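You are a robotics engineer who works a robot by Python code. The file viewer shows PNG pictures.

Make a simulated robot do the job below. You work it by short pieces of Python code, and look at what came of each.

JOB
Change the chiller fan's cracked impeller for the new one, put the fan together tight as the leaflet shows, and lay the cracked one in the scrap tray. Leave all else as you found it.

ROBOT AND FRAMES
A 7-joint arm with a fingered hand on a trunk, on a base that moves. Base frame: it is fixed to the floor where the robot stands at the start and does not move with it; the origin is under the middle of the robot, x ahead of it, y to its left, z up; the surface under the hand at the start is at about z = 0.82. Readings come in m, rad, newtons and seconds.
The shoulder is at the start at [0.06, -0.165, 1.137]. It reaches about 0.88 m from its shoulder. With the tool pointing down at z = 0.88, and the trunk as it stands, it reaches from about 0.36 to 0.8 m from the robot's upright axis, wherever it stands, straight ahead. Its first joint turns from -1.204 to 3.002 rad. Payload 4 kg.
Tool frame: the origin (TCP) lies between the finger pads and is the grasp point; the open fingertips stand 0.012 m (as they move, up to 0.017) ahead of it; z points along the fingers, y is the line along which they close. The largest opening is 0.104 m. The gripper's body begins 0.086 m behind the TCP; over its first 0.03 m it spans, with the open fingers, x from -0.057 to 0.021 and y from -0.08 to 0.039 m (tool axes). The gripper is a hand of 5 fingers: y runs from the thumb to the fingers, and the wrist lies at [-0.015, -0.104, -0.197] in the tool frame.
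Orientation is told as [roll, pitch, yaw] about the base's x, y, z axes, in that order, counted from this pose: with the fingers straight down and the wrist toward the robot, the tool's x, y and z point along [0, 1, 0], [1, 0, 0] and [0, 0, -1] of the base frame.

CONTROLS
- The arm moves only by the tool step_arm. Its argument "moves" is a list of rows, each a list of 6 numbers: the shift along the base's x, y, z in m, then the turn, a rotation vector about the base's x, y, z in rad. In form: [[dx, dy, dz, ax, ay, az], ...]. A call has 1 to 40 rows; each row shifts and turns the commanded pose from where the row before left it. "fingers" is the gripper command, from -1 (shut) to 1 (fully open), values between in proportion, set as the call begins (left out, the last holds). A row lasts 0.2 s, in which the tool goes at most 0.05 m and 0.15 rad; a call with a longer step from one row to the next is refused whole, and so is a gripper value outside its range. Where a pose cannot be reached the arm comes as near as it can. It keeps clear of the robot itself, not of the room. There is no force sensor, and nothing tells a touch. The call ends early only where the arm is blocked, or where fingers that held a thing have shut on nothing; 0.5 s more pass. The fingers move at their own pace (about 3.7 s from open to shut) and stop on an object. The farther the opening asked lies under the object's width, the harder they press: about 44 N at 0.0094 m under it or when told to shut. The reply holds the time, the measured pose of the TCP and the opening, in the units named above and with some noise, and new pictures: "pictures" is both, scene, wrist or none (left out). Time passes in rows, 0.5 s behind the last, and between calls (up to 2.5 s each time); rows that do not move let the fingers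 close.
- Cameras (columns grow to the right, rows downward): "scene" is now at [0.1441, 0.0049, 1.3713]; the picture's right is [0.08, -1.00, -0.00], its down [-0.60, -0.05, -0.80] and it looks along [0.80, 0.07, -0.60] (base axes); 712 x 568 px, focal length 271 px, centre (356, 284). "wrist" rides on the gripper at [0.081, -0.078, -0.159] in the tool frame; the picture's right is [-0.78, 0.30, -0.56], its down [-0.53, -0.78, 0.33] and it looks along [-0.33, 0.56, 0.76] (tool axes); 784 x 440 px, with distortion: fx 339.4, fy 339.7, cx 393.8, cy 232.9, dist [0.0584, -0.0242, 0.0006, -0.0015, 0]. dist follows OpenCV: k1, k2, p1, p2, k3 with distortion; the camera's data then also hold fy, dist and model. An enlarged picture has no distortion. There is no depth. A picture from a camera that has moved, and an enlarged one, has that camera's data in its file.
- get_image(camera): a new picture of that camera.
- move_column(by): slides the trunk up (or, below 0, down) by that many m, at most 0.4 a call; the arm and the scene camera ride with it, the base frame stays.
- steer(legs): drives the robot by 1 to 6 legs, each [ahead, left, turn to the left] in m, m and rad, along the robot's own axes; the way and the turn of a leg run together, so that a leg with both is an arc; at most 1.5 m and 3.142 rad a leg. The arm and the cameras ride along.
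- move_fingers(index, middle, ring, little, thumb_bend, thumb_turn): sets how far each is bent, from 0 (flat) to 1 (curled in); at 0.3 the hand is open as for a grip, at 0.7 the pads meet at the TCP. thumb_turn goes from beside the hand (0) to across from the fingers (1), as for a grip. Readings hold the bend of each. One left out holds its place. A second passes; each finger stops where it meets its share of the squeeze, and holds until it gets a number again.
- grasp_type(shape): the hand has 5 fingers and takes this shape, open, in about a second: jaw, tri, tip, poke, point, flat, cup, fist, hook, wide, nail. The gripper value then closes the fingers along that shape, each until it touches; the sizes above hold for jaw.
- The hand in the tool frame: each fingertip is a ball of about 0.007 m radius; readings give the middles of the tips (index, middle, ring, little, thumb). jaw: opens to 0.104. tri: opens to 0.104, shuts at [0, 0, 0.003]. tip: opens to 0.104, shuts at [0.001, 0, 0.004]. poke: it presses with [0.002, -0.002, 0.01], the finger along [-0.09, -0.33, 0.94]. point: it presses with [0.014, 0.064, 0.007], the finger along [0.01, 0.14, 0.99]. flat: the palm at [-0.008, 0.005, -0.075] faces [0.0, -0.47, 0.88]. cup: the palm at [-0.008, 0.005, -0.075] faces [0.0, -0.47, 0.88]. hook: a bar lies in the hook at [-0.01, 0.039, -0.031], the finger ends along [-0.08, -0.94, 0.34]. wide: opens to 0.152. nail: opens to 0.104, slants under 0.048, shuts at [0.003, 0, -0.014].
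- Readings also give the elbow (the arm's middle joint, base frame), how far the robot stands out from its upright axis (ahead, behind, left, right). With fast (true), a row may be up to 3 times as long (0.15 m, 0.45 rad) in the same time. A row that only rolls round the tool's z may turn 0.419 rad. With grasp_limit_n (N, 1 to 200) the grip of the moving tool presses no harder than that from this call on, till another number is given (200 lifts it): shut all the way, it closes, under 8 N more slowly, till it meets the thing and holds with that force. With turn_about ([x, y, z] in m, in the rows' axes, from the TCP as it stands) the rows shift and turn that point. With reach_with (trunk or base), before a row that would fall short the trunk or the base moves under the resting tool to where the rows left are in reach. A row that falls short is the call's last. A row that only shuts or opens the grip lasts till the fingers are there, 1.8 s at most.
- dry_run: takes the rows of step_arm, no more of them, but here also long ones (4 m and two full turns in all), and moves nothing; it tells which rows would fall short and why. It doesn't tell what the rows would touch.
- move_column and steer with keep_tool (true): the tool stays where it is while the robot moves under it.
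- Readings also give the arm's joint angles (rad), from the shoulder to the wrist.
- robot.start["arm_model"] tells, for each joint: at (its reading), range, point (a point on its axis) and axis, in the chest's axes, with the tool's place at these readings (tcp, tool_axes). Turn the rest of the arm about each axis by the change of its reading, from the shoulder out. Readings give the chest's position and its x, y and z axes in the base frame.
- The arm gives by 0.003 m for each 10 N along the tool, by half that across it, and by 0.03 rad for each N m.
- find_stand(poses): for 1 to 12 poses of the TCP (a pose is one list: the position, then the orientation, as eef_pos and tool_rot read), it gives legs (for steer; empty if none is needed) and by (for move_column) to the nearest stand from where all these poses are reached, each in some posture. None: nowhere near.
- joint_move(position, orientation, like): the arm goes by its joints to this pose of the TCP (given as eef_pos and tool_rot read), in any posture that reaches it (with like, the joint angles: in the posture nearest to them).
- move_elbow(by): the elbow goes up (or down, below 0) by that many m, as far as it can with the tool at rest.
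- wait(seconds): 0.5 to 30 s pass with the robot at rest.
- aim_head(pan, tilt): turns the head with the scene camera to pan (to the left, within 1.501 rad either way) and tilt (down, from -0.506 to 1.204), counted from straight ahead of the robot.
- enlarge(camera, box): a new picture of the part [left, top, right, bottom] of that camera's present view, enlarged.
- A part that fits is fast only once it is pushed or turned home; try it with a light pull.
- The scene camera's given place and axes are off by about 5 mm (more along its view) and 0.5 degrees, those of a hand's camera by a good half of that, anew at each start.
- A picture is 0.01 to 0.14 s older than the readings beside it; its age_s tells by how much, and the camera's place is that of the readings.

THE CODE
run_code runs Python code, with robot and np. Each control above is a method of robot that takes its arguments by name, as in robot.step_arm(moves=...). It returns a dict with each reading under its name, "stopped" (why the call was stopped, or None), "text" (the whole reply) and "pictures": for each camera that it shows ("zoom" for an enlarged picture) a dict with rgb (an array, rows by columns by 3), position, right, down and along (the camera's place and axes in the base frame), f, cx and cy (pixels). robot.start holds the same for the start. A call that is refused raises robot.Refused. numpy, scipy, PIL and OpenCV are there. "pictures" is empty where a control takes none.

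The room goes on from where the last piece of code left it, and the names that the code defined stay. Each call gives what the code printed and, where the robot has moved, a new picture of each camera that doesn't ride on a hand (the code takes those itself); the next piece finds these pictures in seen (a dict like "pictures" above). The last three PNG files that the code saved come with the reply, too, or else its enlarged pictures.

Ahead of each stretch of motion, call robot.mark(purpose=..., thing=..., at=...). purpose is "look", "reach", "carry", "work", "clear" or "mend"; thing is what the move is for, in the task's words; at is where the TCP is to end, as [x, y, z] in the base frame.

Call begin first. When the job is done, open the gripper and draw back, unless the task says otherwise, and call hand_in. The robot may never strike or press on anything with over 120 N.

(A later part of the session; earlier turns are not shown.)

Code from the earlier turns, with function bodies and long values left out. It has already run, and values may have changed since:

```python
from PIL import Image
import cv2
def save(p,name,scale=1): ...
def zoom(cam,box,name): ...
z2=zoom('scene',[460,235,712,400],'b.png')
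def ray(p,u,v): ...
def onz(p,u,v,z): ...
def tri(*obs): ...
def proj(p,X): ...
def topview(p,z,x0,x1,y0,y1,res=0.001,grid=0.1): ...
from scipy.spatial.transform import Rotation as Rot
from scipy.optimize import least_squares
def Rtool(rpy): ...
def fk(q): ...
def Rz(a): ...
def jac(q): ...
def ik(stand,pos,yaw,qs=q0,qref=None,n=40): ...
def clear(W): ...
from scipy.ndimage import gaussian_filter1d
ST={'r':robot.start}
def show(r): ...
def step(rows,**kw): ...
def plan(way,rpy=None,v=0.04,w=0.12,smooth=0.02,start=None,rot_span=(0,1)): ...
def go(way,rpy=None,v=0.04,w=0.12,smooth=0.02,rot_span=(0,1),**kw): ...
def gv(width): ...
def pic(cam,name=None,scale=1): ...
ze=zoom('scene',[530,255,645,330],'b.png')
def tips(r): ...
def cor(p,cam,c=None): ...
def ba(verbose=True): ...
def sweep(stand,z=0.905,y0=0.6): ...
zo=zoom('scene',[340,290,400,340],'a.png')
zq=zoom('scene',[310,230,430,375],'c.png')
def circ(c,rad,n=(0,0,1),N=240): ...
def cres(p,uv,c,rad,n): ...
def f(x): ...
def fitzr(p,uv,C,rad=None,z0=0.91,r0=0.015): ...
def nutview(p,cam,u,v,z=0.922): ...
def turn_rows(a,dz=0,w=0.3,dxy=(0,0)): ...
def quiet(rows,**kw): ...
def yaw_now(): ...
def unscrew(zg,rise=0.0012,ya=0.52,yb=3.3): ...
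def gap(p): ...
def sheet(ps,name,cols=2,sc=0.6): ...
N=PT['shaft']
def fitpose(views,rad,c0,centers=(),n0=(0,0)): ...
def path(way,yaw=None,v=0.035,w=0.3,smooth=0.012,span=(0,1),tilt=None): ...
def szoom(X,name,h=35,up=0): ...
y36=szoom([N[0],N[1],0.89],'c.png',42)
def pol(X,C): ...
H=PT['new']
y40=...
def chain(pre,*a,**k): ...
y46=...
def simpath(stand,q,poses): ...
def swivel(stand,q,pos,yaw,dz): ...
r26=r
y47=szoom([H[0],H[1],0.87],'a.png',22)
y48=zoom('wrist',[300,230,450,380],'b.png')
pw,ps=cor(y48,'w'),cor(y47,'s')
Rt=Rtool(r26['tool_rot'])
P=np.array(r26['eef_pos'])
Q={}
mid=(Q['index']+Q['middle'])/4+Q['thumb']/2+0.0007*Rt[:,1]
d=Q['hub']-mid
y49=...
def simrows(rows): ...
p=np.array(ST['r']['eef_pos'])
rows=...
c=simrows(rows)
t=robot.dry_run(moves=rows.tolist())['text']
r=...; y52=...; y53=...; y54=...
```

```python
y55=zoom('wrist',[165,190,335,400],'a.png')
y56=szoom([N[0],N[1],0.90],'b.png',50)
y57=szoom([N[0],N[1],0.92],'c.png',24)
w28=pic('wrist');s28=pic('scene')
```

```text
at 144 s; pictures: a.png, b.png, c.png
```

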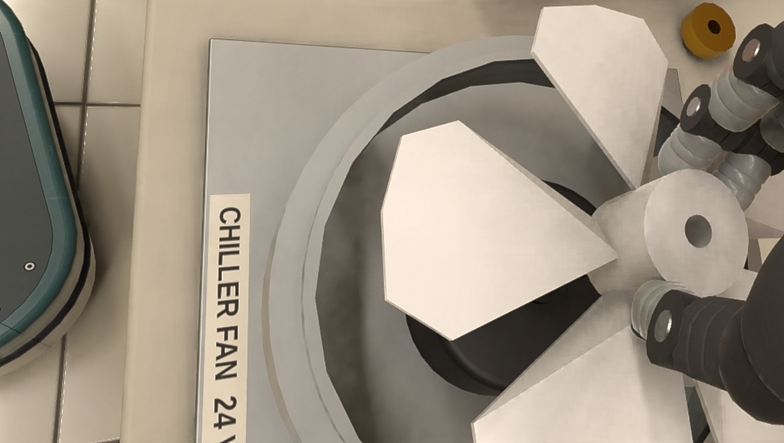

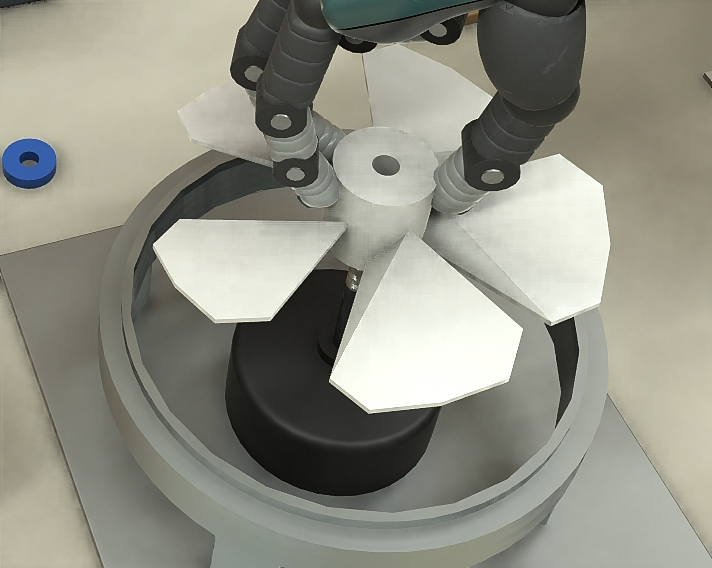

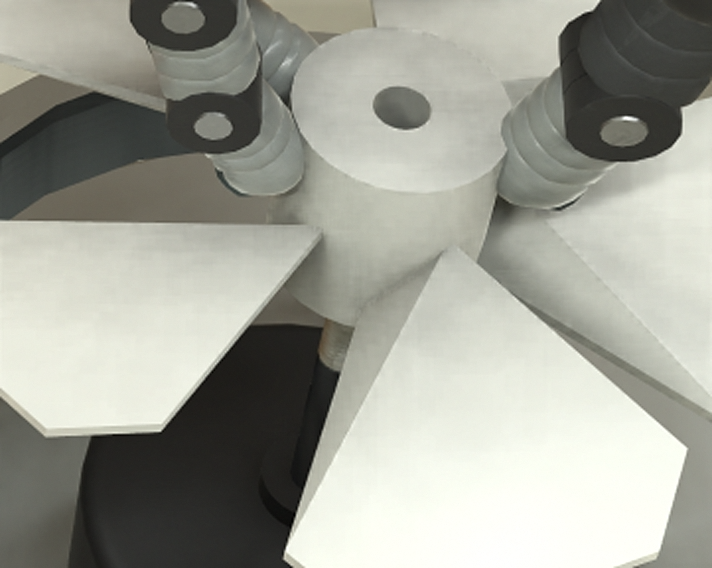

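```python
from scipy.ndimage import map_coordinates
def polar(p,C,z,r0,r1,dr=0.0001,az=np.arange(0,360,0.4)):
    rr=np.arange(r0,r1,dr);Aa,Rr=np.meshgrid(np.radians(az),rr)
    uv=proj(p,np.stack([C[0]+Rr.ravel()*np.cos(Aa.ravel()),C[1]+Rr.ravel()*np.sin(Aa.ravel()),np.full(Rr.size,z)],1)).astype('float32')
    return cv2.remap(np.asarray(p['rgb']).astype('uint8'),uv[:,0].reshape(Rr.shape),uv[:,1].reshape(Rr.shape),cv2.INTER_CUBIC)
S0=np.array([0.6645,0.0283])
ims=[polar(cor(p,c),S0,0.886,0.072,0.094) for p,c in [(y52,'w'),(w28,'w'),(y56,'s'),(y36,'s')]]
Image.fromarray(np.vstack(ims)).save('a.png')
BL={'s':(y53,{0:{'u':(534,420),'t1':(518,479),'m':(443,508),'t2':(352,518),'l':(305,482)},-1:{'u':(232,408),'t1':(168,411),'m':(124,372),'t2':(94,321),'l':(126,291)},1:{'u':(577,213),'t1':(630,251),'m':(638,318),'t2':(625,391),'l':(566,413)},2:{'u':(344,93)},-2:{'t1':(123,162)}}),
    'w':(y52,{0:{'u':(215,333),'t1':(146,291),'m':(142,200),'t2':(162,121),'l':(221,104)},-1:{'u':(300,36),'l':(440,46)},1:{'l':(238,423)}})}
K=['u','t1','m','t2','l'];M0=np.array([[.0645,5,-.0135],[.0756,-6,-.017],[.0756,-22,-.021],[.0756,-38,-.026],[.064,-48,-.030]])
def imp(x,k,m):
    a=np.radians(m[1]+72*k)+x[5];return x[:3]+Rot.from_rotvec([x[3],x[4],0]).apply([m[0]*np.cos(a),m[0]*np.sin(a),m[2]])
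def shift(p,d):
    q=dict(p);q['position']=p['position']+d;return q
def f(x):
    M=x[6:21].reshape(5,3);out=[];dw=x[21:24]
    for c,(p,B) in BL.items():
        q=cor(p,c);q=shift(q,dw) if c=='w' else q
        for k in B:
            for n,uv in B[k].items(): out+=list(proj(q,imp(x,k,M[K.index(n)]))[0]-uv)
    out+=list(2*(proj(cor(y53,'s'),x[:3])[0]-[371,226]))+list(2*(proj(shift(cor(y54,'w'),dw),x[:3])[0]-[428,218.5]))
    return np.array(out+[M[0,1]-5]+list(dw/0.0008))
s=least_squares(f,np.r_[0.666,0.027,0.965,0,0,3.3,M0.ravel(),0,0,0],x_scale='jac');print(s.x[:6],s.x[6:21].reshape(5,3),s.x[21:],s.fun.round(1));XI=s.x
print(np.sqrt(np.diag(np.linalg.inv(s.jac.T@s.jac)))[:6])
print('hub bottom',imp(XI,0,[0,0,-0.033]))
```

```text
[0.667  0.026  0.9633 0.0075 0.0233 3.221 ] [[  0.0644   5.      -0.0135]
 [  0.0751  -5.5627  -0.0167]
 [  0.075  -20.6329  -0.0219]
 [  0.0751 -37.238   -0.0273]
 [  0.0645 -47.6485  -0.0306]] [-0.0007 -0.0008  0.0004] [-0.9  0.9 -0.2  0.9 -2.1 -0.  -1.1  0.4 -0.4 -1.4  2.1 -0.5 -0.2 -0.4
 -1.4 -1.3  0.4  0.8  0.3  1.2 -0.  -0.1 -0.7 -1.1 -0.1 -0.7  1.  -0.6
  2.3  0.2 -0.1  1.1  0.2  0.3  0.2  0.3 -0.3 -0.2 -0.4  2.7  0.8  0.1
  0.3  1.9 -0.3 -2.6  0.5 -1.1 -1.2 -1.5  0.2  0.2  0.2  0.1 -0.  -0.9
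 -0.9  0.5]
[0.0006 0.0005 0.0009 0.0025 0.0027 0.0176]
hub bottom [0.6662 0.0263 0.9304]
at 144 s; pictures: a.png
```

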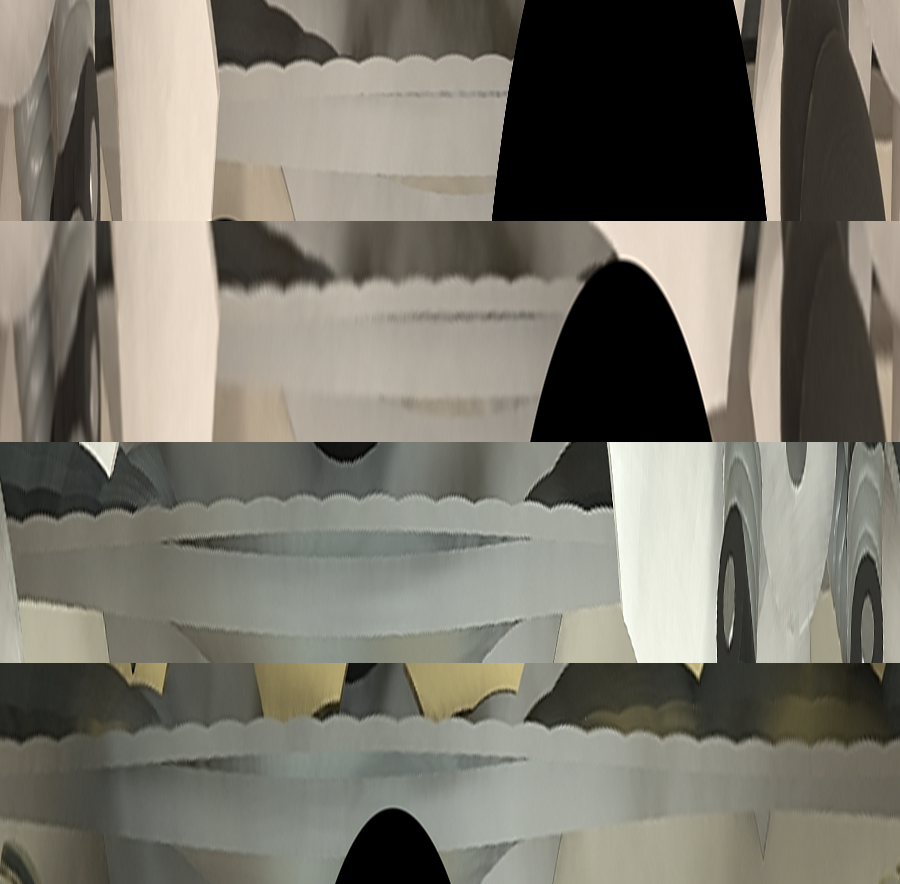

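```python
def ringpts(p,azr,C=S0,z=0.886,r0=0.076,r1=0.081):
    az=np.concatenate([np.arange(a,b,1.0) for a,b in azr]);im=polar(p,C,z,r0,r1,az=az).astype(float).mean(2)
    g=np.abs(gaussian_filter1d(im,2,axis=0,order=1));k=g.argmax(0);rr=r0+k*0.0001;ok=g.max(0)>1.0
    X=np.stack([C[0]+rr*np.cos(np.radians(az)),C[1]+rr*np.sin(np.radians(az)),np.full(len(az),z)],1)[ok]
    return X-p['position']
def ringfit(sets,rad=None,x0=None):
    def f(x):
        out=[]
        for o,D in sets:
            X=o+D*((x[2]-o[2])/D[:,2])[:,None];d=X[:,:2]-x[:2];a=(np.arctan2(d[:,1],d[:,0])-x[4])%(np.pi/12)-np.pi/24
            out+=list(np.hypot(*d.T)*np.cos(a)-(rad or x[3]))
        return np.array(out)*1e4
    s=least_squares(f,[*S0,0.888,0.0785,np.radians(-5.5)],x_scale=[.001,.001,.001,.001,.01],loss='soft_l1');return s.x,np.median(np.abs(s.fun))/10
pw,pw2,ps,ps2=cor(y52,'w'),cor(y55,'w'),cor(y56,'s'),cor(y53,'s')
Dw=ringpts(pw,[(90,203)]);Dw2=ringpts(pw2,[(90,200)]);Ds=ringpts(ps,[(5,240)])
for dw in (np.zeros(3),XI[21:24]):
    print(ringfit([(pw['position']+dw,Dw),(pw2['position']+dw,Dw2),(ps['position'],Ds)]))
    print('  hub top',tri((shift(cor(y54,'w'),dw),428,218.5),(cor(y57,'s'),402,107.5)))
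# reference: two stands of the scene camera, shaft and ring together
pa,pb=cor(y36,'s'),cor(zq,'s')
Da=ringpts(pa,[(0,360)]);Db=ringpts(pb,[(70,290)],r0=0.075,r1=0.0805)
print('ref ring',ringfit([(pa['position'],Da),(pb['position'],Db)]),'shaft',tri((pa,370,231),(cor(zo,'s'),361,180)))
print(ps['position'],ps2['position'],y57['position'],y56['position'])
```

```text
(array([ 0.665 ,  0.0282,  0.8871,  0.0782, -0.1082]), np.float64(0.04995833263417987))
  hub top (array([0.6662, 0.0267, 0.9648]), [0.0001, 0.0001])
(array([ 0.665 ,  0.0278,  0.8868,  0.0784, -0.1076]), np.float64(0.15408875485754814))
  hub top (array([0.6669, 0.026 , 0.9636]), [0.0, 0.0])
ref ring (array([ 0.6648,  0.0283,  0.8876,  0.078 , -0.1066]), np.float64(0.12319808508868406)) shaft (array([0.665 , 0.028 , 0.9191]), [0.0007, 0.0007])
[0.4166 0.2491 1.347 ] [0.4166 0.2491 1.347 ] [0.4079 0.2443 1.3567] [0.4079 0.2443 1.3567]
at 144 s; pictures: none, as the robot has not moved
```

```python
r=quiet(np.outer([0.5,0.5],[-0.0014,0.0016,-0.0095,-0.0075,-0.0233,0])); r29=r
y58=zoom('wrist',[270,200,450,400],'a.png');y59=szoom([N[0],N[1],0.90],'x.png',50)
y60=szoom([N[0],N[1],0.92],'b.png',24);y61=zoom('wrist',[320,230,450,370],'c.png')
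def hole(p,u,v,h=45):
    a=np.asarray(p['rgb']).astype(float).mean(2)[int(v-h):int(v+h),int(u-h):int(u+h)];a=cv2.GaussianBlur(a,(0,0),1)
    c=np.array([u-int(u-h),v-int(v-h)],float)
    for it in range(3):
        t=np.linspace(0,2*np.pi,60,endpoint=False);rr=np.arange(8,h-4,0.25)
        I=map_coordinates(a,[c[1]+np.outer(rr,np.sin(t)),c[0]+np.outer(rr,np.cos(t))],order=1,mode='nearest')
        k=gaussian_filter1d(I,3,axis=0,order=1).argmax(0);pts=np.stack([c[0]+rr[k]*np.cos(t),c[1]+rr[k]*np.sin(t)],1).astype('float32')
        e=cv2.fitEllipse(pts);c=np.array(e[0])
    return c+[int(u-h),int(v-h)],e[1]
pw,ps=cor(y58,'w'),cor(y59,'s')
print(ringfit([(pw['position'],ringpts(pw,[(93,200)])),(ps['position'],ringpts(ps,[(8,40),(75,235)]))]))
g=proj(cor(y60,'s'),[0.665,0.028,0.955])[0]
a,b=hole(y61,428,218,35),hole(y60,*g);print(a,b,g)
print(tri((cor(y61,'w'),*a[0]),(cor(y60,'s'),*b[0])))
```

```text
t 144.8 [0.6645, 0.0294, 0.953] [-0.011, -0.011, 0.901] w 0.0241 elb [0.3354, -0.2157, 1.0887] stop None
(array([ 0.6651,  0.028 ,  0.887 ,  0.0782, -0.1097]), np.float64(0.08748734521002444))
(array([427.5754, 218.0345]), (39.639713287353516, 50.276817321777344)) (array([389.5545, 160.117 ]), (43.0121955871582, 58.15141296386719)) [388.3636 154.6234]
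(array([0.6636, 0.0293, 0.9574]), [0.0009, 0.0009])
at 145 s; pictures: scene, x.png, b.png, c.png
```

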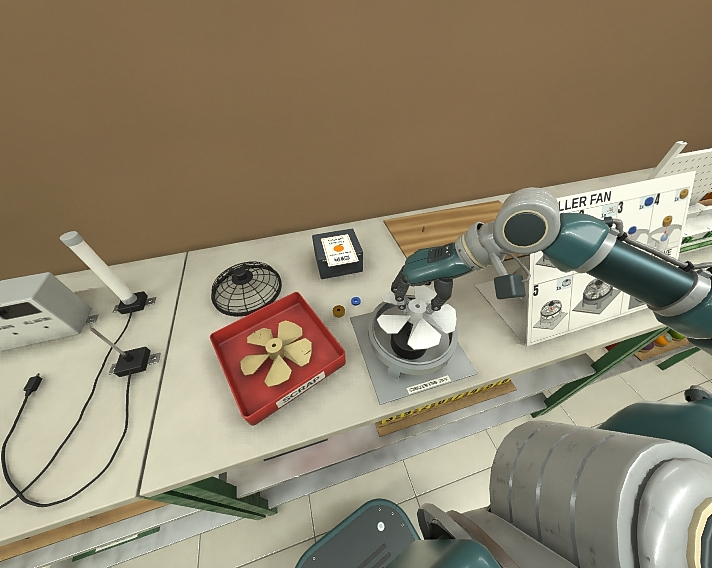

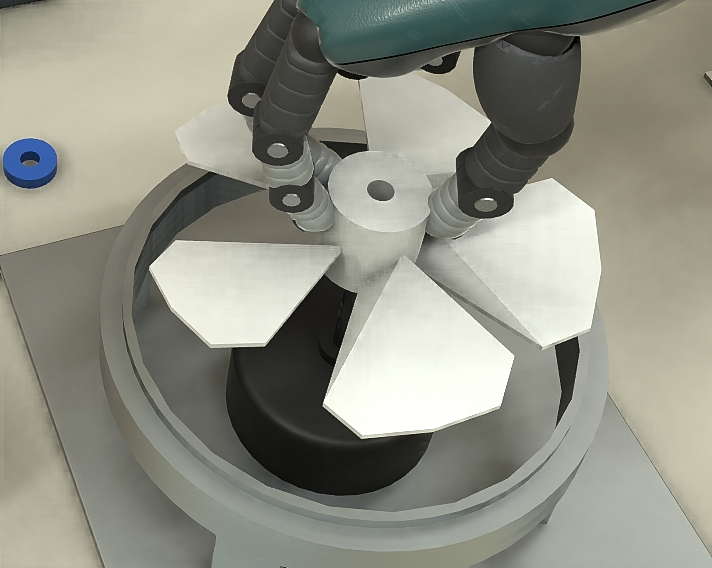

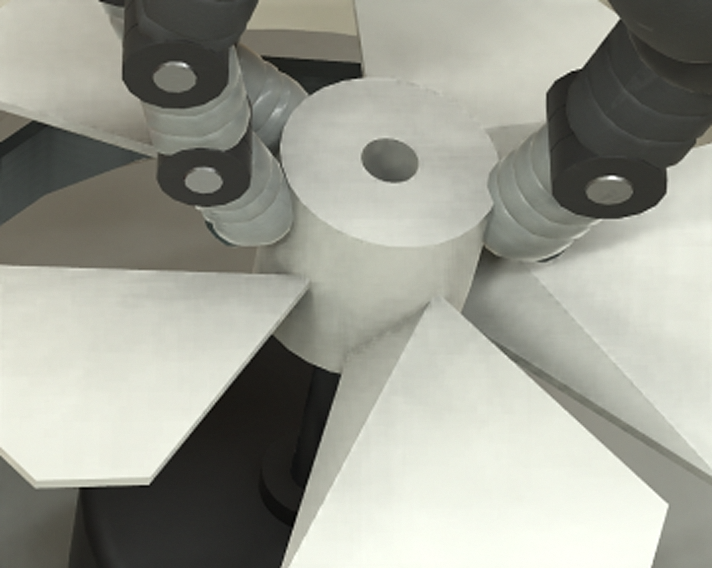

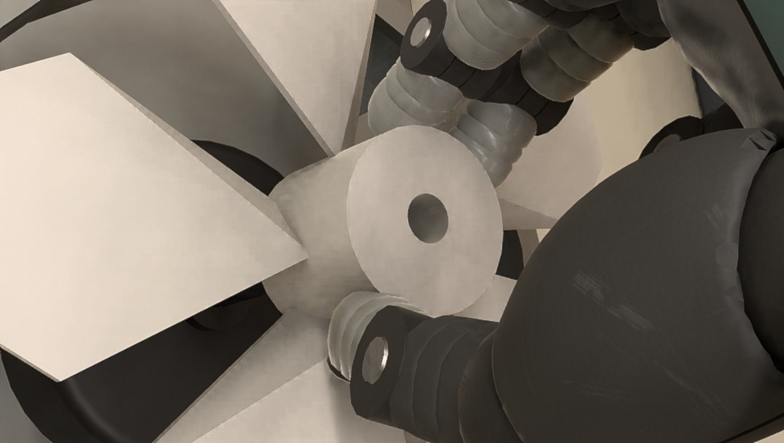

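```python
def along(p,uv,dist): o,d=ray(p,*uv); return o+d*dist
DH=np.linalg.norm(np.array([0.6662,0.0267,0.9648])-cor(y54,'w')['position'])
for ya,yb in [(y52,y54),(y58,y61)]:
    pw=cor(ya,'w');x,e=ringfit([(pw['position'],ringpts(pw,[(93,200)]))],rad=0.0782)
    h=along(cor(yb,'w'),hole(yb,428,218,35)[0],DH);print('wrist',x,e,h-x[:3])
x,e=ringfit([(ps['position'],ringpts(ps,[(8,40),(75,235)]))],rad=0.0782);print(x,e)
print('scene',onz(cor(y60,'s'),*b[0],0.955))
x,e=fitpose([(cor(y61,'w'),[(347,205),(355,165),(378,137),(414,125),(455,140),(485,172),(502,230),(492,278),(465,308),(360,265)])],0.017,h,[(cor(y61,'w'),*a[0])]);print(x,e,h)
```

```text
wrist [ 0.6653  0.0285  0.8859  0.0763 -0.107 ] 0.025017502427629457 [ 0.0009 -0.0017  0.0789]
wrist [ 0.6661  0.0287  0.8888  0.078  -0.107 ] 0.03266653828409849 [-0.0017  0.0005  0.069 ]
[ 0.665   0.028   0.8871  0.0785 -0.1087] 0.03609276596252403
scene [0.664  0.0284 0.955 ]
[ 0.6661  0.0293  0.9556  0.0119 -0.0022] 0.1481774252070911 [0.6644 0.0292 0.9578]
at 145 s; pictures: none, as the robot has not moved
```

```python
r=quiet([[0.0009,-0.0005,-0.001,0,0,0],[0,0,-0.002,0,0,0],[0,0,-0.002,0,0,0],[0,0,-0.002,0,0,0],[0,0,-0.002,0,0,0]]); r30=r; show(r)
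y62=szoom([N[0],N[1],0.92],'b.png',24);y63=zoom('wrist',[320,230,450,370],'c.png')
g=proj(cor(y62,'s'),[0.665,0.028,0.946])[0]
print(hole(y63,428,218,35),hole(y62,*g),g)
```

```text
t 146.3 [0.6636, 0.0282, 0.9452] [-0.011, -0.011, 0.901] w 0.0241 elb [0.3325, -0.2164, 1.0902] stop None
t 146.3 pos [0.6636, 0.0282, 0.9452] rot [-0.011, -0.011, 0.901] w 0.0241 stopped None
  q [2.039, 1.916, -1.923, 2.321, 1.721, -1.115, -0.353] elbow [0.3325, -0.2164, 1.0902] base [0.2793, 0.2731, 0.152] chest [0.283, 0.2703, 1.1378]
  bend [0.6, 0.6, 1.0, 1.0, 0.6, 1.0] tips [[0.0088, 0.0186, 0.0033], [-0.009, 0.019, 0.004], [-0.0251, -0.0032, -0.0654], [-0.0369, -0.0063, -0.0701], [-0.0002, -0.021, 0.0035]]
(array([427.4287, 218.408 ]), (39.824005126953125, 50.23333740234375)) (array([380.1206, 194.4087]), (43.052940368652344, 57.20978546142578)) [379.9734 190.9728]
at 146 s; pictures: scene, b.png, c.png
```

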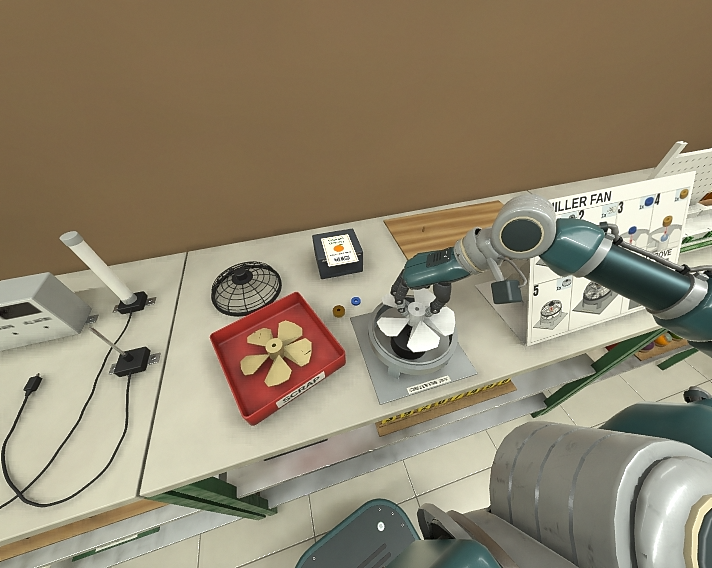

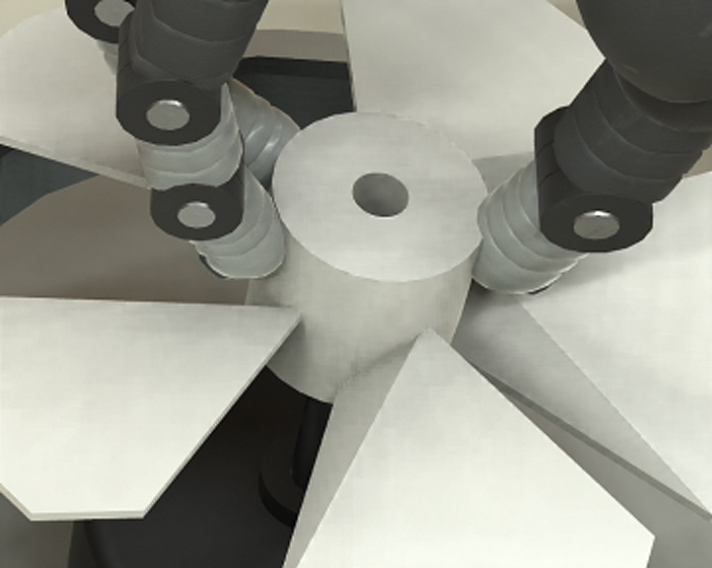

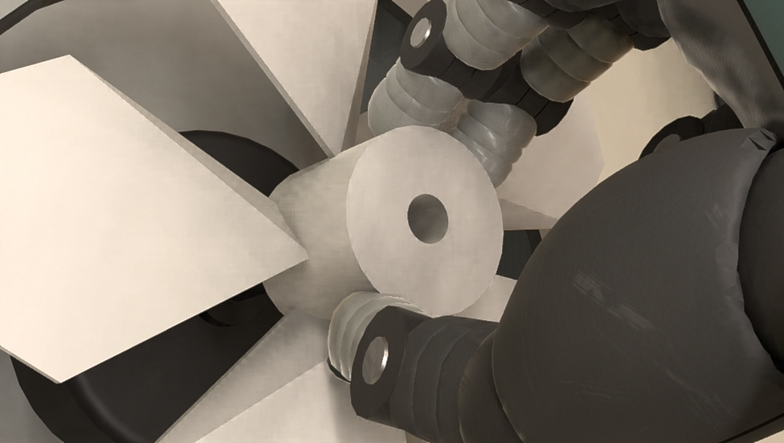

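```python
r=quiet([[0,0,-d,0,0,0] for d in (0.004,0.006,0.007,0.008,0.008,0.006,0.004,0.003,0.002)]); r31=r; show(r)
y64=szoom([N[0],N[1],0.905],'a.png',22);y65=zoom('wrist',[320,230,450,370],'b.png');save(y40,'c.png')
```

```text
t 148.8 [0.6674, 0.0269, 0.9313] [-0.044, -0.012, 0.893] w 0.028 elb [0.331, -0.2172, 1.0892] stop stopped in row 8: the arm was blocked; the commanded pose is now the measured one
Traceback (most recent call last):
  File "code59", line 1, in <module>
    r=quiet([[0,0,-d,0,0,0] for d in (0.004,0.006,0.007,0.008,0.008,0.006,0.004,0.003,0.002)]); r31=r; show(r)
  File "code27", line 4, in quiet
    if r['stopped']: raise RuntimeError(r['text'])
                     ^^^^^^^^^^^^^^^^^^^^^^^^^^^^^
RuntimeError: t: 148.8
eef_pos: [0.6674, 0.0269, 0.9313]
tool_rot: [-0.044, -0.012, 0.893]
gripper_width: 0.028
shape: tri
bend: [0.62, 0.63, 1.0, 1.0, 0.58, 1.0]
fingertips: [[0.009, 0.018, 0.0031], [-0.0085, 0.0181, 0.003], [-0.0251, -0.0032, -0.0654], [-0.0369, -0.0063, -0.0701], [0.001, -0.0223, 0.0021]]
joint angles: [2.005, 1.918, -1.943, 2.332, 1.663, -1.061, -0.354]
elbow: [0.331, -0.2172, 1.0892]
joints allow a turn about the tool's z of: [0.524, -3.316]
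trunk travel left (down, up): [-0.633, 0.277]
robot x, y, heading: [0.2793, 0.2731, 0.152]
stands out: [0.4, 0.24, 0.24, 0.564]
chest position: [0.2808, 0.2696, 1.1383]
chest axes: [[0.9881, 0.1535, 0.0006], [-0.1535, 0.9881, 0.0037], [-0.0001, -0.0037, 1.0]]
head pan, tilt: [-0.552, 0.82]
stopped in row 8: the arm was blocked; the commanded pose is now the measured one
at 149 s; pictures: scene
```

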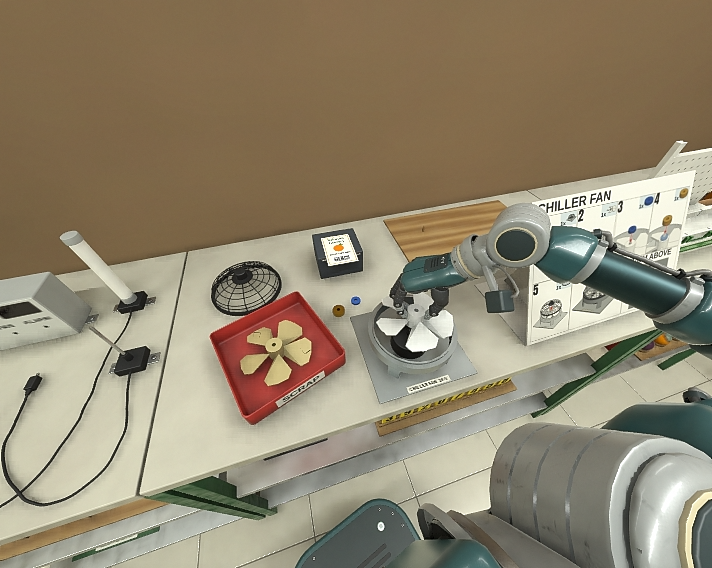

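```python
r31=ST['r']
y64=szoom([N[0],N[1],0.92],'a.png',24);y65=zoom('wrist',[270,200,450,400],'b.png');y66=szoom([N[0],N[1],0.90],'c.png',50)
```

```text
at 149 s; pictures: a.png, b.png, c.png
```

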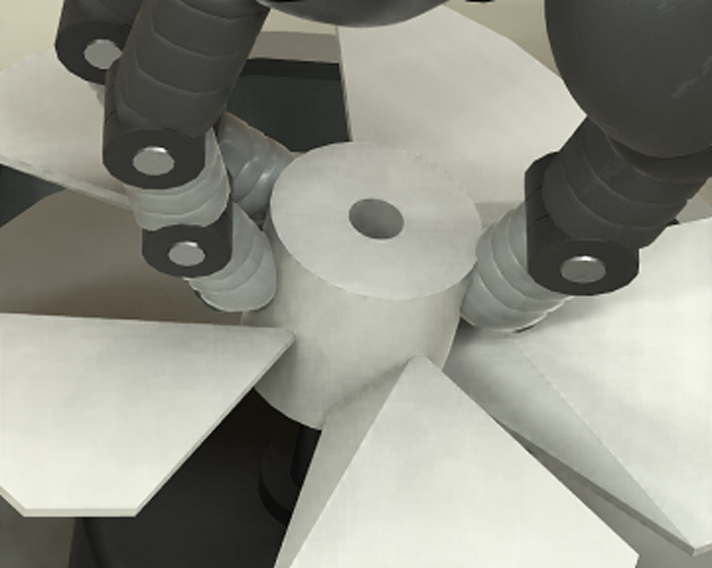

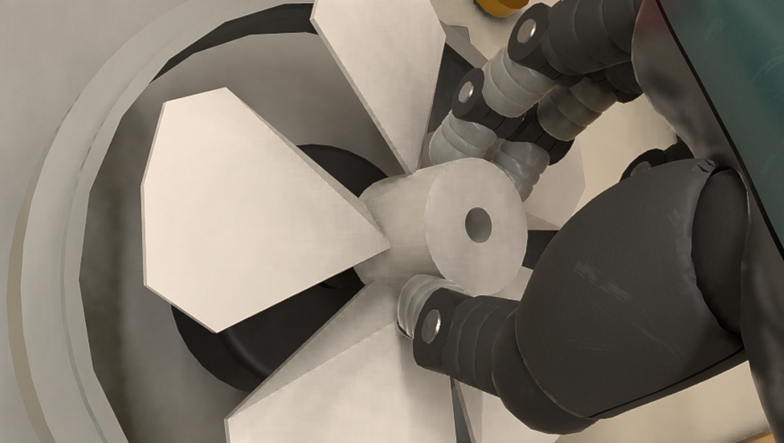

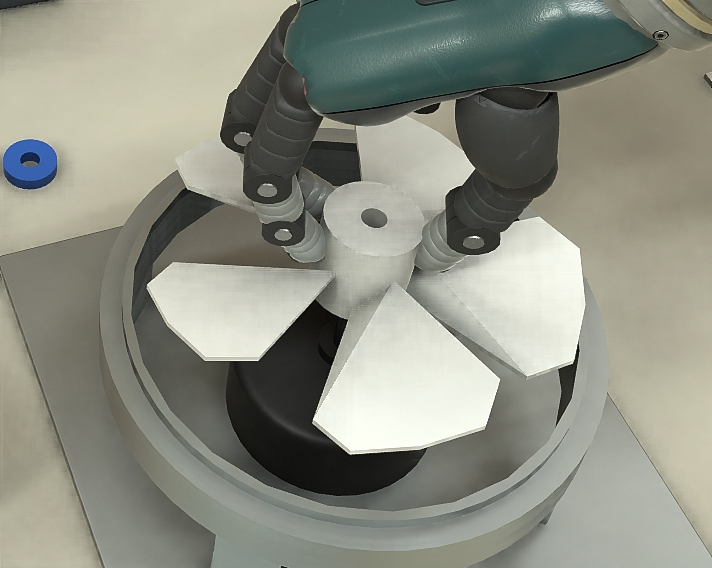

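```python
MB=XI[6:21].reshape(5,3)
def fitimp(views,x0):
    def f(x):
        out=[];dw=x[6:9]
        for c,p,B,h in views:
            q=cor(p,c);q=shift(q,dw) if c=='w' else q
            for k in B:
                for n,uv in B[k].items(): out+=list(proj(q,imp(x,k,MB[K.index(n)]))[0]-uv)
            if h: out+=list(2*(proj(q,x[:3])[0]-h))
        return np.array(out+list(dw/0.0008))
    s=least_squares(f,np.r_[x0,0,0,0],x_scale='jac');print(s.x,'res',np.abs(s.fun).max().round(1),'bottom',imp(s.x,0,[0,0,-0.033]));return s.x
def bl(*a): return {n:v for n,v in zip(K,a) if v}
x=fitimp([('s',y66,{0:bl((499,377),(485,426),(420,447),(350,451),(313,419)),-1:bl((259,358),(205,358),(172,326),(148,285),(175,262)),1:bl((539,217),(580,248),(585,300),(574,359),(526,376)),-2:{'t1':(176,160)}},(373.5,217.5)),
 ('w',y65,{0:bl((218,331),(147,285),(144,187),(165,102),(226,87)),-1:{'u':(314,18),'l':(445,38)},1:{'l':(230,417)}},(478,225))],XI[:6])
x2=fitimp([('s',y59,{0:bl((513,354),(499,405),(434,429),(361,435),(323,403)),-1:bl((265,343),(211,344),(175,310),(150,267),(177,240)),1:bl((552,178),(595,209),(601,267),(591,328),(542,346)),-2:{'t1':(176,132)}},(379.5,190.5)),('w',y61,{0:{'u':(61,380),'l':(70,53)}},(427.6,218))],XI[:6])
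```

```text
[ 0.6674  0.0255  0.935   0.0677  0.0465  3.1977 -0.0009 -0.0018 -0.0013] res 2.7 bottom [0.6658 0.0277 0.9021]
[ 0.6646  0.028   0.9543  0.0048  0.0028  3.2183 -0.0011 -0.0012 -0.0018] res 2.3 bottom [0.6645 0.0282 0.9213]
at 149 s; pictures: none, as the robot has not moved
```

```python
robot.mark(purpose='mend',thing='new impeller',at=[0.665,0.028,0.934])
r=quiet(np.outer([0.3,0.4,0.3],[-0.0023,0.0023,0.003,-0.04,-0.022,0])); r32=r; show(r)
y67=zoom('wrist',[270,200,450,400],'b.png');y68=szoom([N[0],N[1],0.90],'c.png',50);y69=szoom([N[0],N[1],0.92],'a.png',24)
```

```text
t 149.7 [0.6671, 0.0298, 0.9325] [-0.079, 0.002, 0.894] w 0.0261 elb [0.3312, -0.2165, 1.09] stop None
t 149.7 pos [0.6671, 0.0298, 0.9325] rot [-0.079, 0.002, 0.894] w 0.0261 stopped None
  q [1.997, 1.92, -1.922, 2.368, 1.618, -1.072, -0.318] elbow [0.3312, -0.2165, 1.09] base [0.2794, 0.2731, 0.152] chest [0.2813, 0.2684, 1.1387]
  bend [0.61, 0.62, 1.0, 1.0, 0.59, 1.0] tips [[0.0083, 0.019, 0.0031], [-0.0086, 0.0192, 0.0033], [-0.0251, -0.0032, -0.0654], [-0.0369, -0.0063, -0.0701], [0.001, -0.0218, 0.003]]
at 150 s; pictures: scene, b.png, c.png, a.png
```

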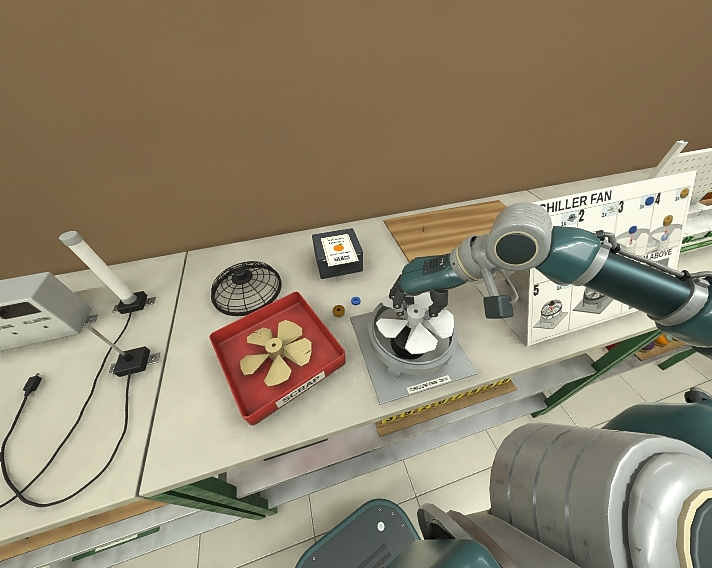

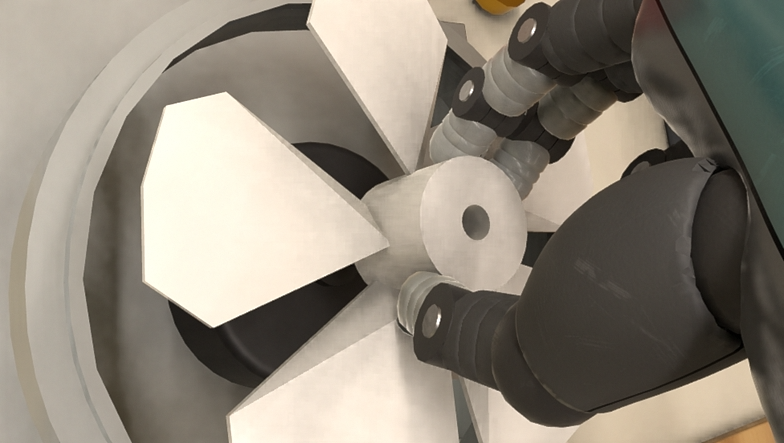

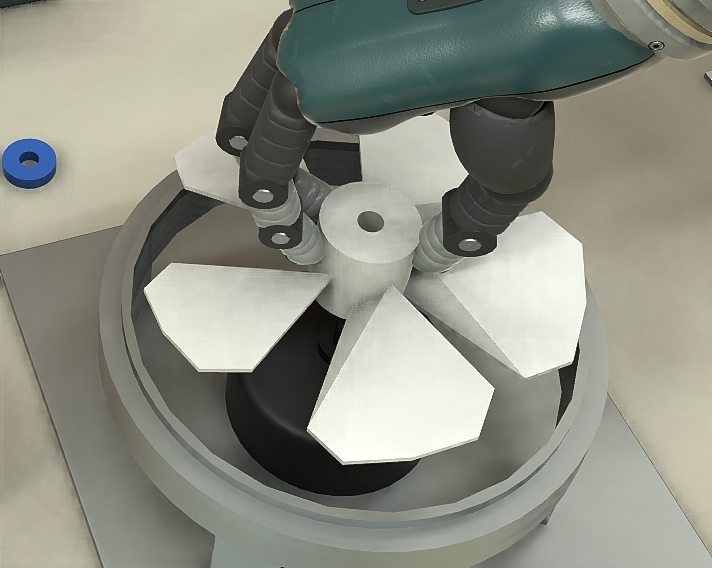

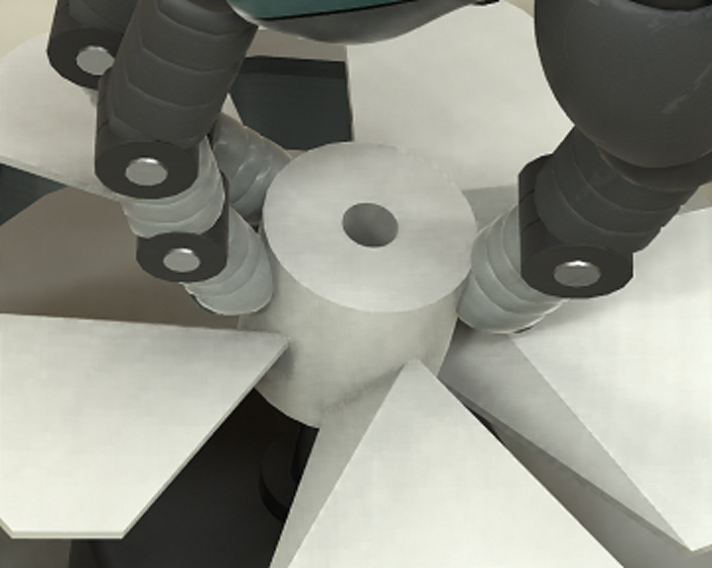

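```python
x=fitimp([('s',y68,{0:bl((494,388),(478,437),(413,458),(342,461),(307,428)),-1:bl((251,369),(198,369),(166,334),(144,290),(171,263)),1:bl((541,211),(582,244),(586,298),(574,358),(525,376)),-2:{'t1':(175,153)}},(370.5,221)),
 ('w',y67,{0:bl((214,325),(144,280),(143,188),(165,106),(226,92)),-1:{'u':(309,24),'l':(447,41)},1:{'l':(231,413)}},(476,222))],XI[:6])
ps=cor(y68,'s');print(ringfit([(ps['position'],ringpts(ps,[(30,45),(85,235)]))],rad=0.0782))
pw=shift(cor(y67,'w'),x[6:9]);print(ringfit([(pw['position'],ringpts(pw,[(93,200)]))],rad=0.0782))
p=cor(y46,'s');
for n,u,v in [('tip',385,174),('thread end',372,232),('shoulder',341,353)]:
    o,d=ray(p,u,v);t=((np.array([0.665,0.028])-o[:2])@d[:2])/(d[:2]@d[:2]);print(n,o+t*d)
```

```text
[ 0.6654  0.0283  0.9372 -0.0108 -0.0221  3.1868 -0.0009 -0.0012 -0.0004] res 2.2 bottom [0.6662 0.028  0.9042]
(array([ 0.665 ,  0.0281,  0.8871,  0.0796, -0.1078]), np.float64(0.03759407213339838))
(array([ 0.6646,  0.0274,  0.8882,  0.0785, -0.1056]), np.float64(0.05881904006763139))
tip [0.665  0.028  0.9181]
thread end [0.6649 0.0279 0.9019]
shoulder [0.665  0.028  0.8654]
at 150 s; pictures: none, as the robot has not moved
```

```python
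robot.mark(purpose='carry',thing='new impeller',at=[0.665,0.028,0.896])
r=quiet([[-0.0005,-0.0002,0,0.010,0.021,0],[0,0,-0.001,0,0,0],[0,0,-0.0015,0,0,0],[0,0,-0.0015,0,0,0],[0,0,-0.0015,0,0,0]]); r33=r; show(r)
y70=zoom('wrist',[270,200,450,400],'b.png');y71=szoom([N[0],N[1],0.90],'c.png',50);y72=szoom([N[0],N[1],0.92],'a.png',24)
def axisz(p,u,v,C=(0.665,0.028)):
    o,d=ray(p,u,v);t=((np.array(C)-o[:2])@d[:2])/(d[:2]@d[:2]);return o+t*d
for p,g in [(y69,(370,225)),(y72,(366,240))]:
    h=hole(p,*g);print(h,axisz(cor(p,'s'),*h[0]))
```

```text
t 150.9 [0.6654, 0.0286, 0.9316] [-0.064, 0.004, 0.894] w 0.0261 elb [0.3287, -0.2147, 1.0913] stop None
t 150.9 pos [0.6654, 0.0286, 0.9316] rot [-0.064, 0.004, 0.894] w 0.0261 stopped None
  q [1.99, 1.915, -1.925, 2.358, 1.628, -1.068, -0.323] elbow [0.3287, -0.2147, 1.0913] base [0.2793, 0.2731, 0.152] chest [0.2809, 0.2687, 1.1389]
  bend [0.61, 0.62, 1.0, 1.0, 0.6, 1.0] tips [[0.0083, 0.019, 0.0031], [-0.0091, 0.0177, 0.0029], [-0.0251, -0.0032, -0.0654], [-0.0369, -0.0063, -0.0701], [0.001, -0.0218, 0.003]]
(array([369.6925, 224.6955]), (43.376869201660156, 56.75681686401367)) [0.6653 0.0283 0.937 ]
(array([368.5633, 233.2502]), (43.11302185058594, 56.43408203125)) [0.6652 0.0282 0.9349]
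at 151 s; pictures: scene, b.png, c.png, a.png
```

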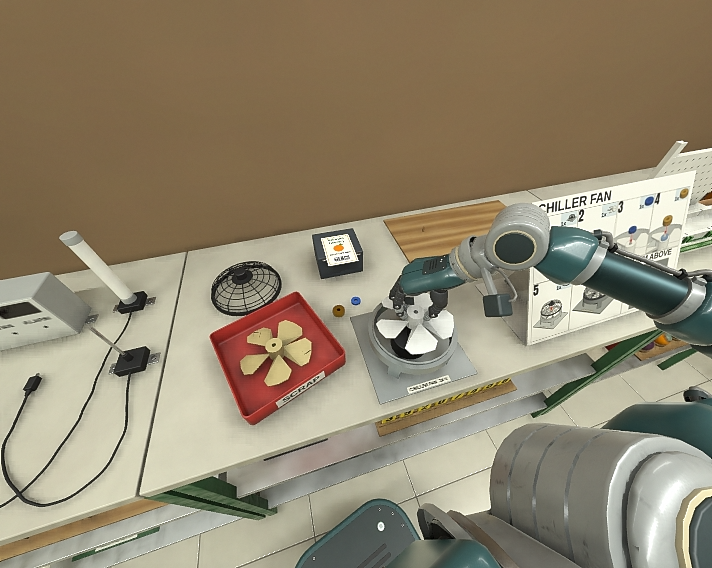

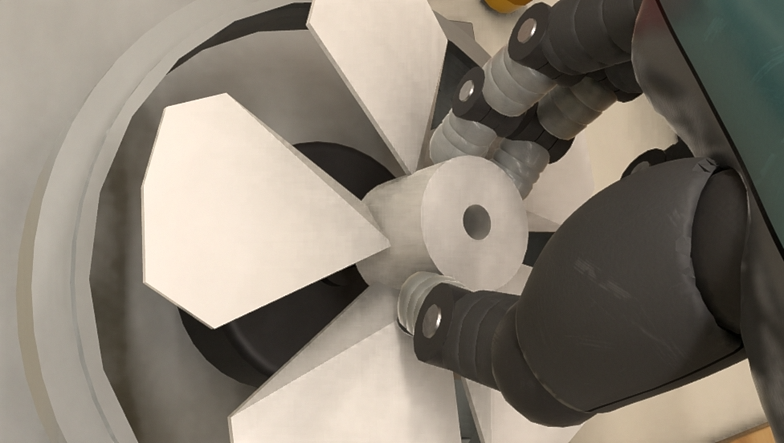

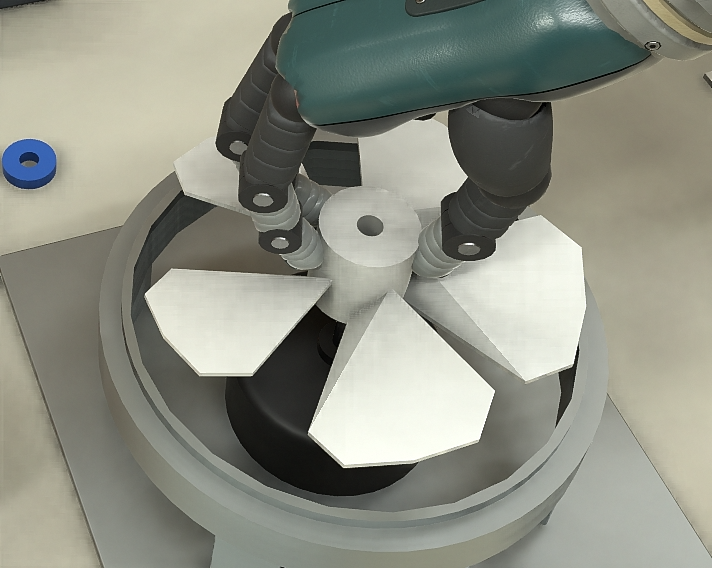

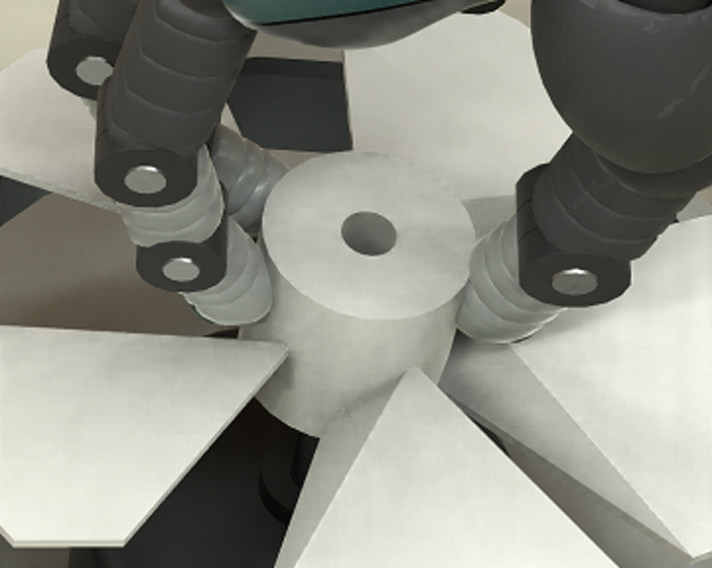

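```python
x=fitimp([('s',y71,{0:bl((494,391),(479,440),(414,461),(343,465),(309,432)),-1:bl((252,373),(200,373),(167,339),(145,296),(172,269)),1:bl((540,215),(581,247),(585,301),(573,361),(525,379)),-2:{'t1':(175,160)}},(369.7,225)),
 ('w',y70,{0:bl((215,326),(145,281),(144,189),(165,107),(227,93)),-1:{'u':(309,24),'l':(447,41)},1:{'l':(232,414)}},(476.5,222))],XI[:6])
robot.mark(purpose='work',thing='new impeller',at=[0.665,0.028,0.928])
r=quiet([[0,0,0.0005,0,0,0.08],[0,0,0,0,0,0.12],[0,0,0,0,0,0.12],[0,0,0,0,0,0.08]]); r34=r; show(r)
y73=zoom('wrist',[270,200,450,400],'b.png');y74=szoom([N[0],N[1],0.90],'c.png',50);y75=szoom([N[0],N[1],0.92],'a.png',24)
h=hole(y75,367,238);print(h,axisz(cor(y75,'s'),*h[0]))
```

```text
[ 0.6654  0.0281  0.9349 -0.0084 -0.0092  3.1902 -0.0012 -0.0016 -0.0005] res 2.3 bottom [0.6657 0.0278 0.9019]
t 152.1 [0.6654, 0.0288, 0.9317] [-0.064, 0.005, 1.291] w 0.0261 elb [0.3594, -0.2193, 1.0973] stop None
t 152.1 pos [0.6654, 0.0288, 0.9317] rot [-0.064, 0.005, 1.291] w 0.0261 stopped None
  q [2.044, 1.834, -1.986, 2.22, 1.901, -1.169, -0.813] elbow [0.3594, -0.2193, 1.0973] base [0.2793, 0.2731, 0.152] chest [0.2818, 0.2679, 1.1385]
  bend [0.61, 0.62, 1.0, 1.0, 0.59, 1.0] tips [[0.0083, 0.019, 0.0031], [-0.0091, 0.0177, 0.0029], [-0.0251, -0.0032, -0.0654], [-0.0369, -0.0063, -0.0701], [0.001, -0.0218, 0.003]]
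(array([369.0721, 232.999 ]), (43.006378173828125, 56.285850524902344)) [0.665  0.0281 0.935 ]
at 152 s; pictures: scene, b.png, c.png, a.png
```

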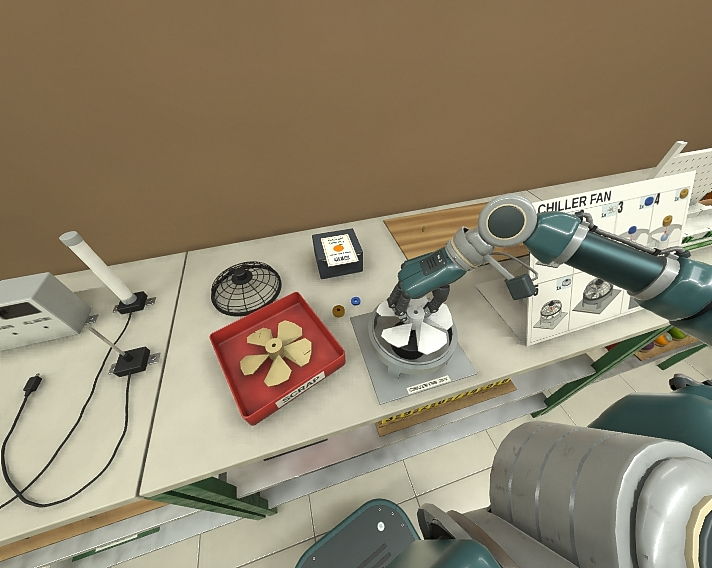

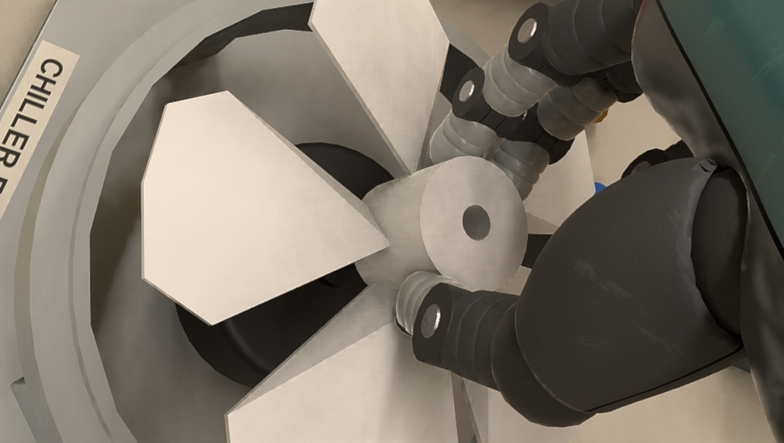

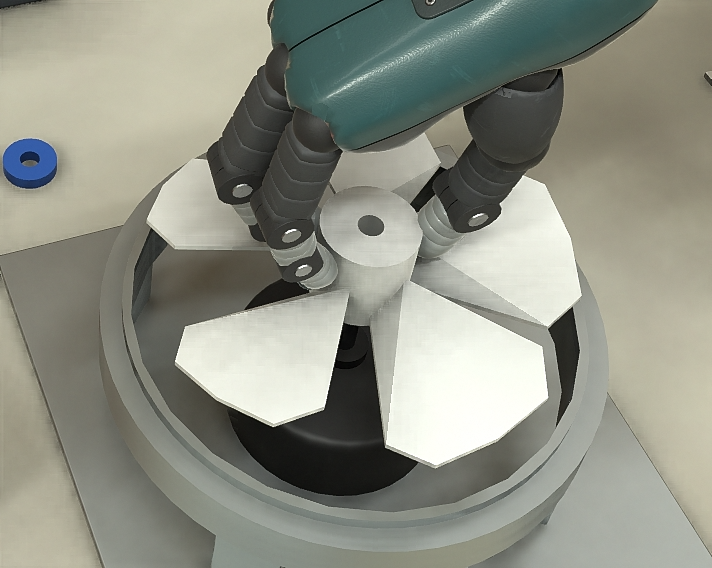

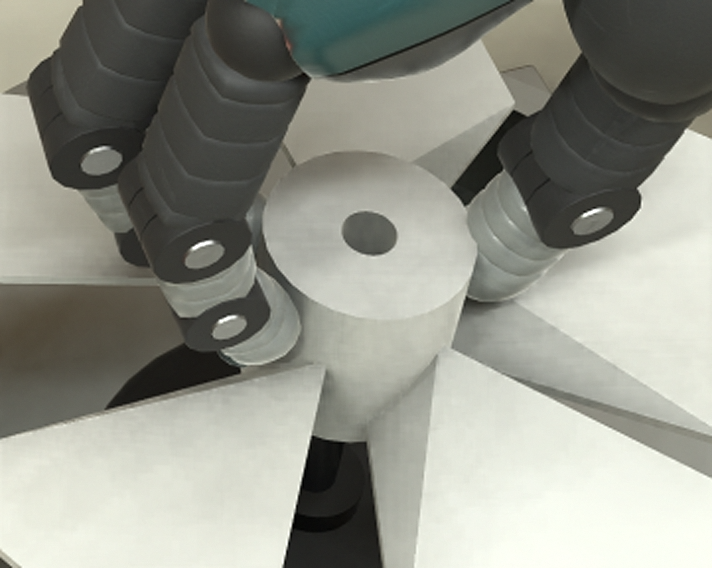

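```python
def enh(p,box,sc=3,g=0.5,k=1.6):
    a=np.asarray(p['rgb']).astype(float)[box[1]:box[3],box[0]:box[2]]/255
    a=cv2.GaussianBlur(a,(0,0),0.7)
    return cv2.resize(np.clip(k*a**g*255,0,255).astype('uint8'),None,fx=sc,fy=sc,interpolation=cv2.INTER_CUBIC)
Image.fromarray(enh(y46,(260,140,460,430),3,0.8,3.0)).save('a.png')
Image.fromarray(np.hstack([enh(y49,(387,178,467,258),5,1,2.2),enh(y48,(346,182,426,262),5,1,1.8),enh(y61,(387,178,467,258),5,1,1.5)])).save('b.png')
Image.fromarray(np.hstack([enh(z2,(85,165,175,245),6,1,1.2),enh(ze,(120,240,210,320),6,1,1.0)])).save('c.png')
x=fitimp([('s',y74,{0:bl((542,346),(548,398),(502,435),(436,464),(387,443)),-1:bl((324,407),(273,424),(220,400),(175,361),(185,326)),1:bl(None,(545,185),(571,234),(581,292),(547,324)),-2:bl((174,247),(147,220),(163,184))},(370.3,225)),
 ('w',y73,{0:bl((214,323),(144,277),(144,184),(166,103),(228,91)),-1:{'u':(311,22),'l':(449,43)},1:{'l':(229,413)}},(476.3,222.5))],XI[:6]+[0,0,-0.03,0,0,0.4])
```

```text
[ 0.6649  0.0284  0.936  -0.0033 -0.0058  3.5742 -0.0003 -0.0004 -0.0002] res 2.9 bottom [0.6651 0.0283 0.903 ]
at 152 s; pictures: a.png, b.png, c.png
```

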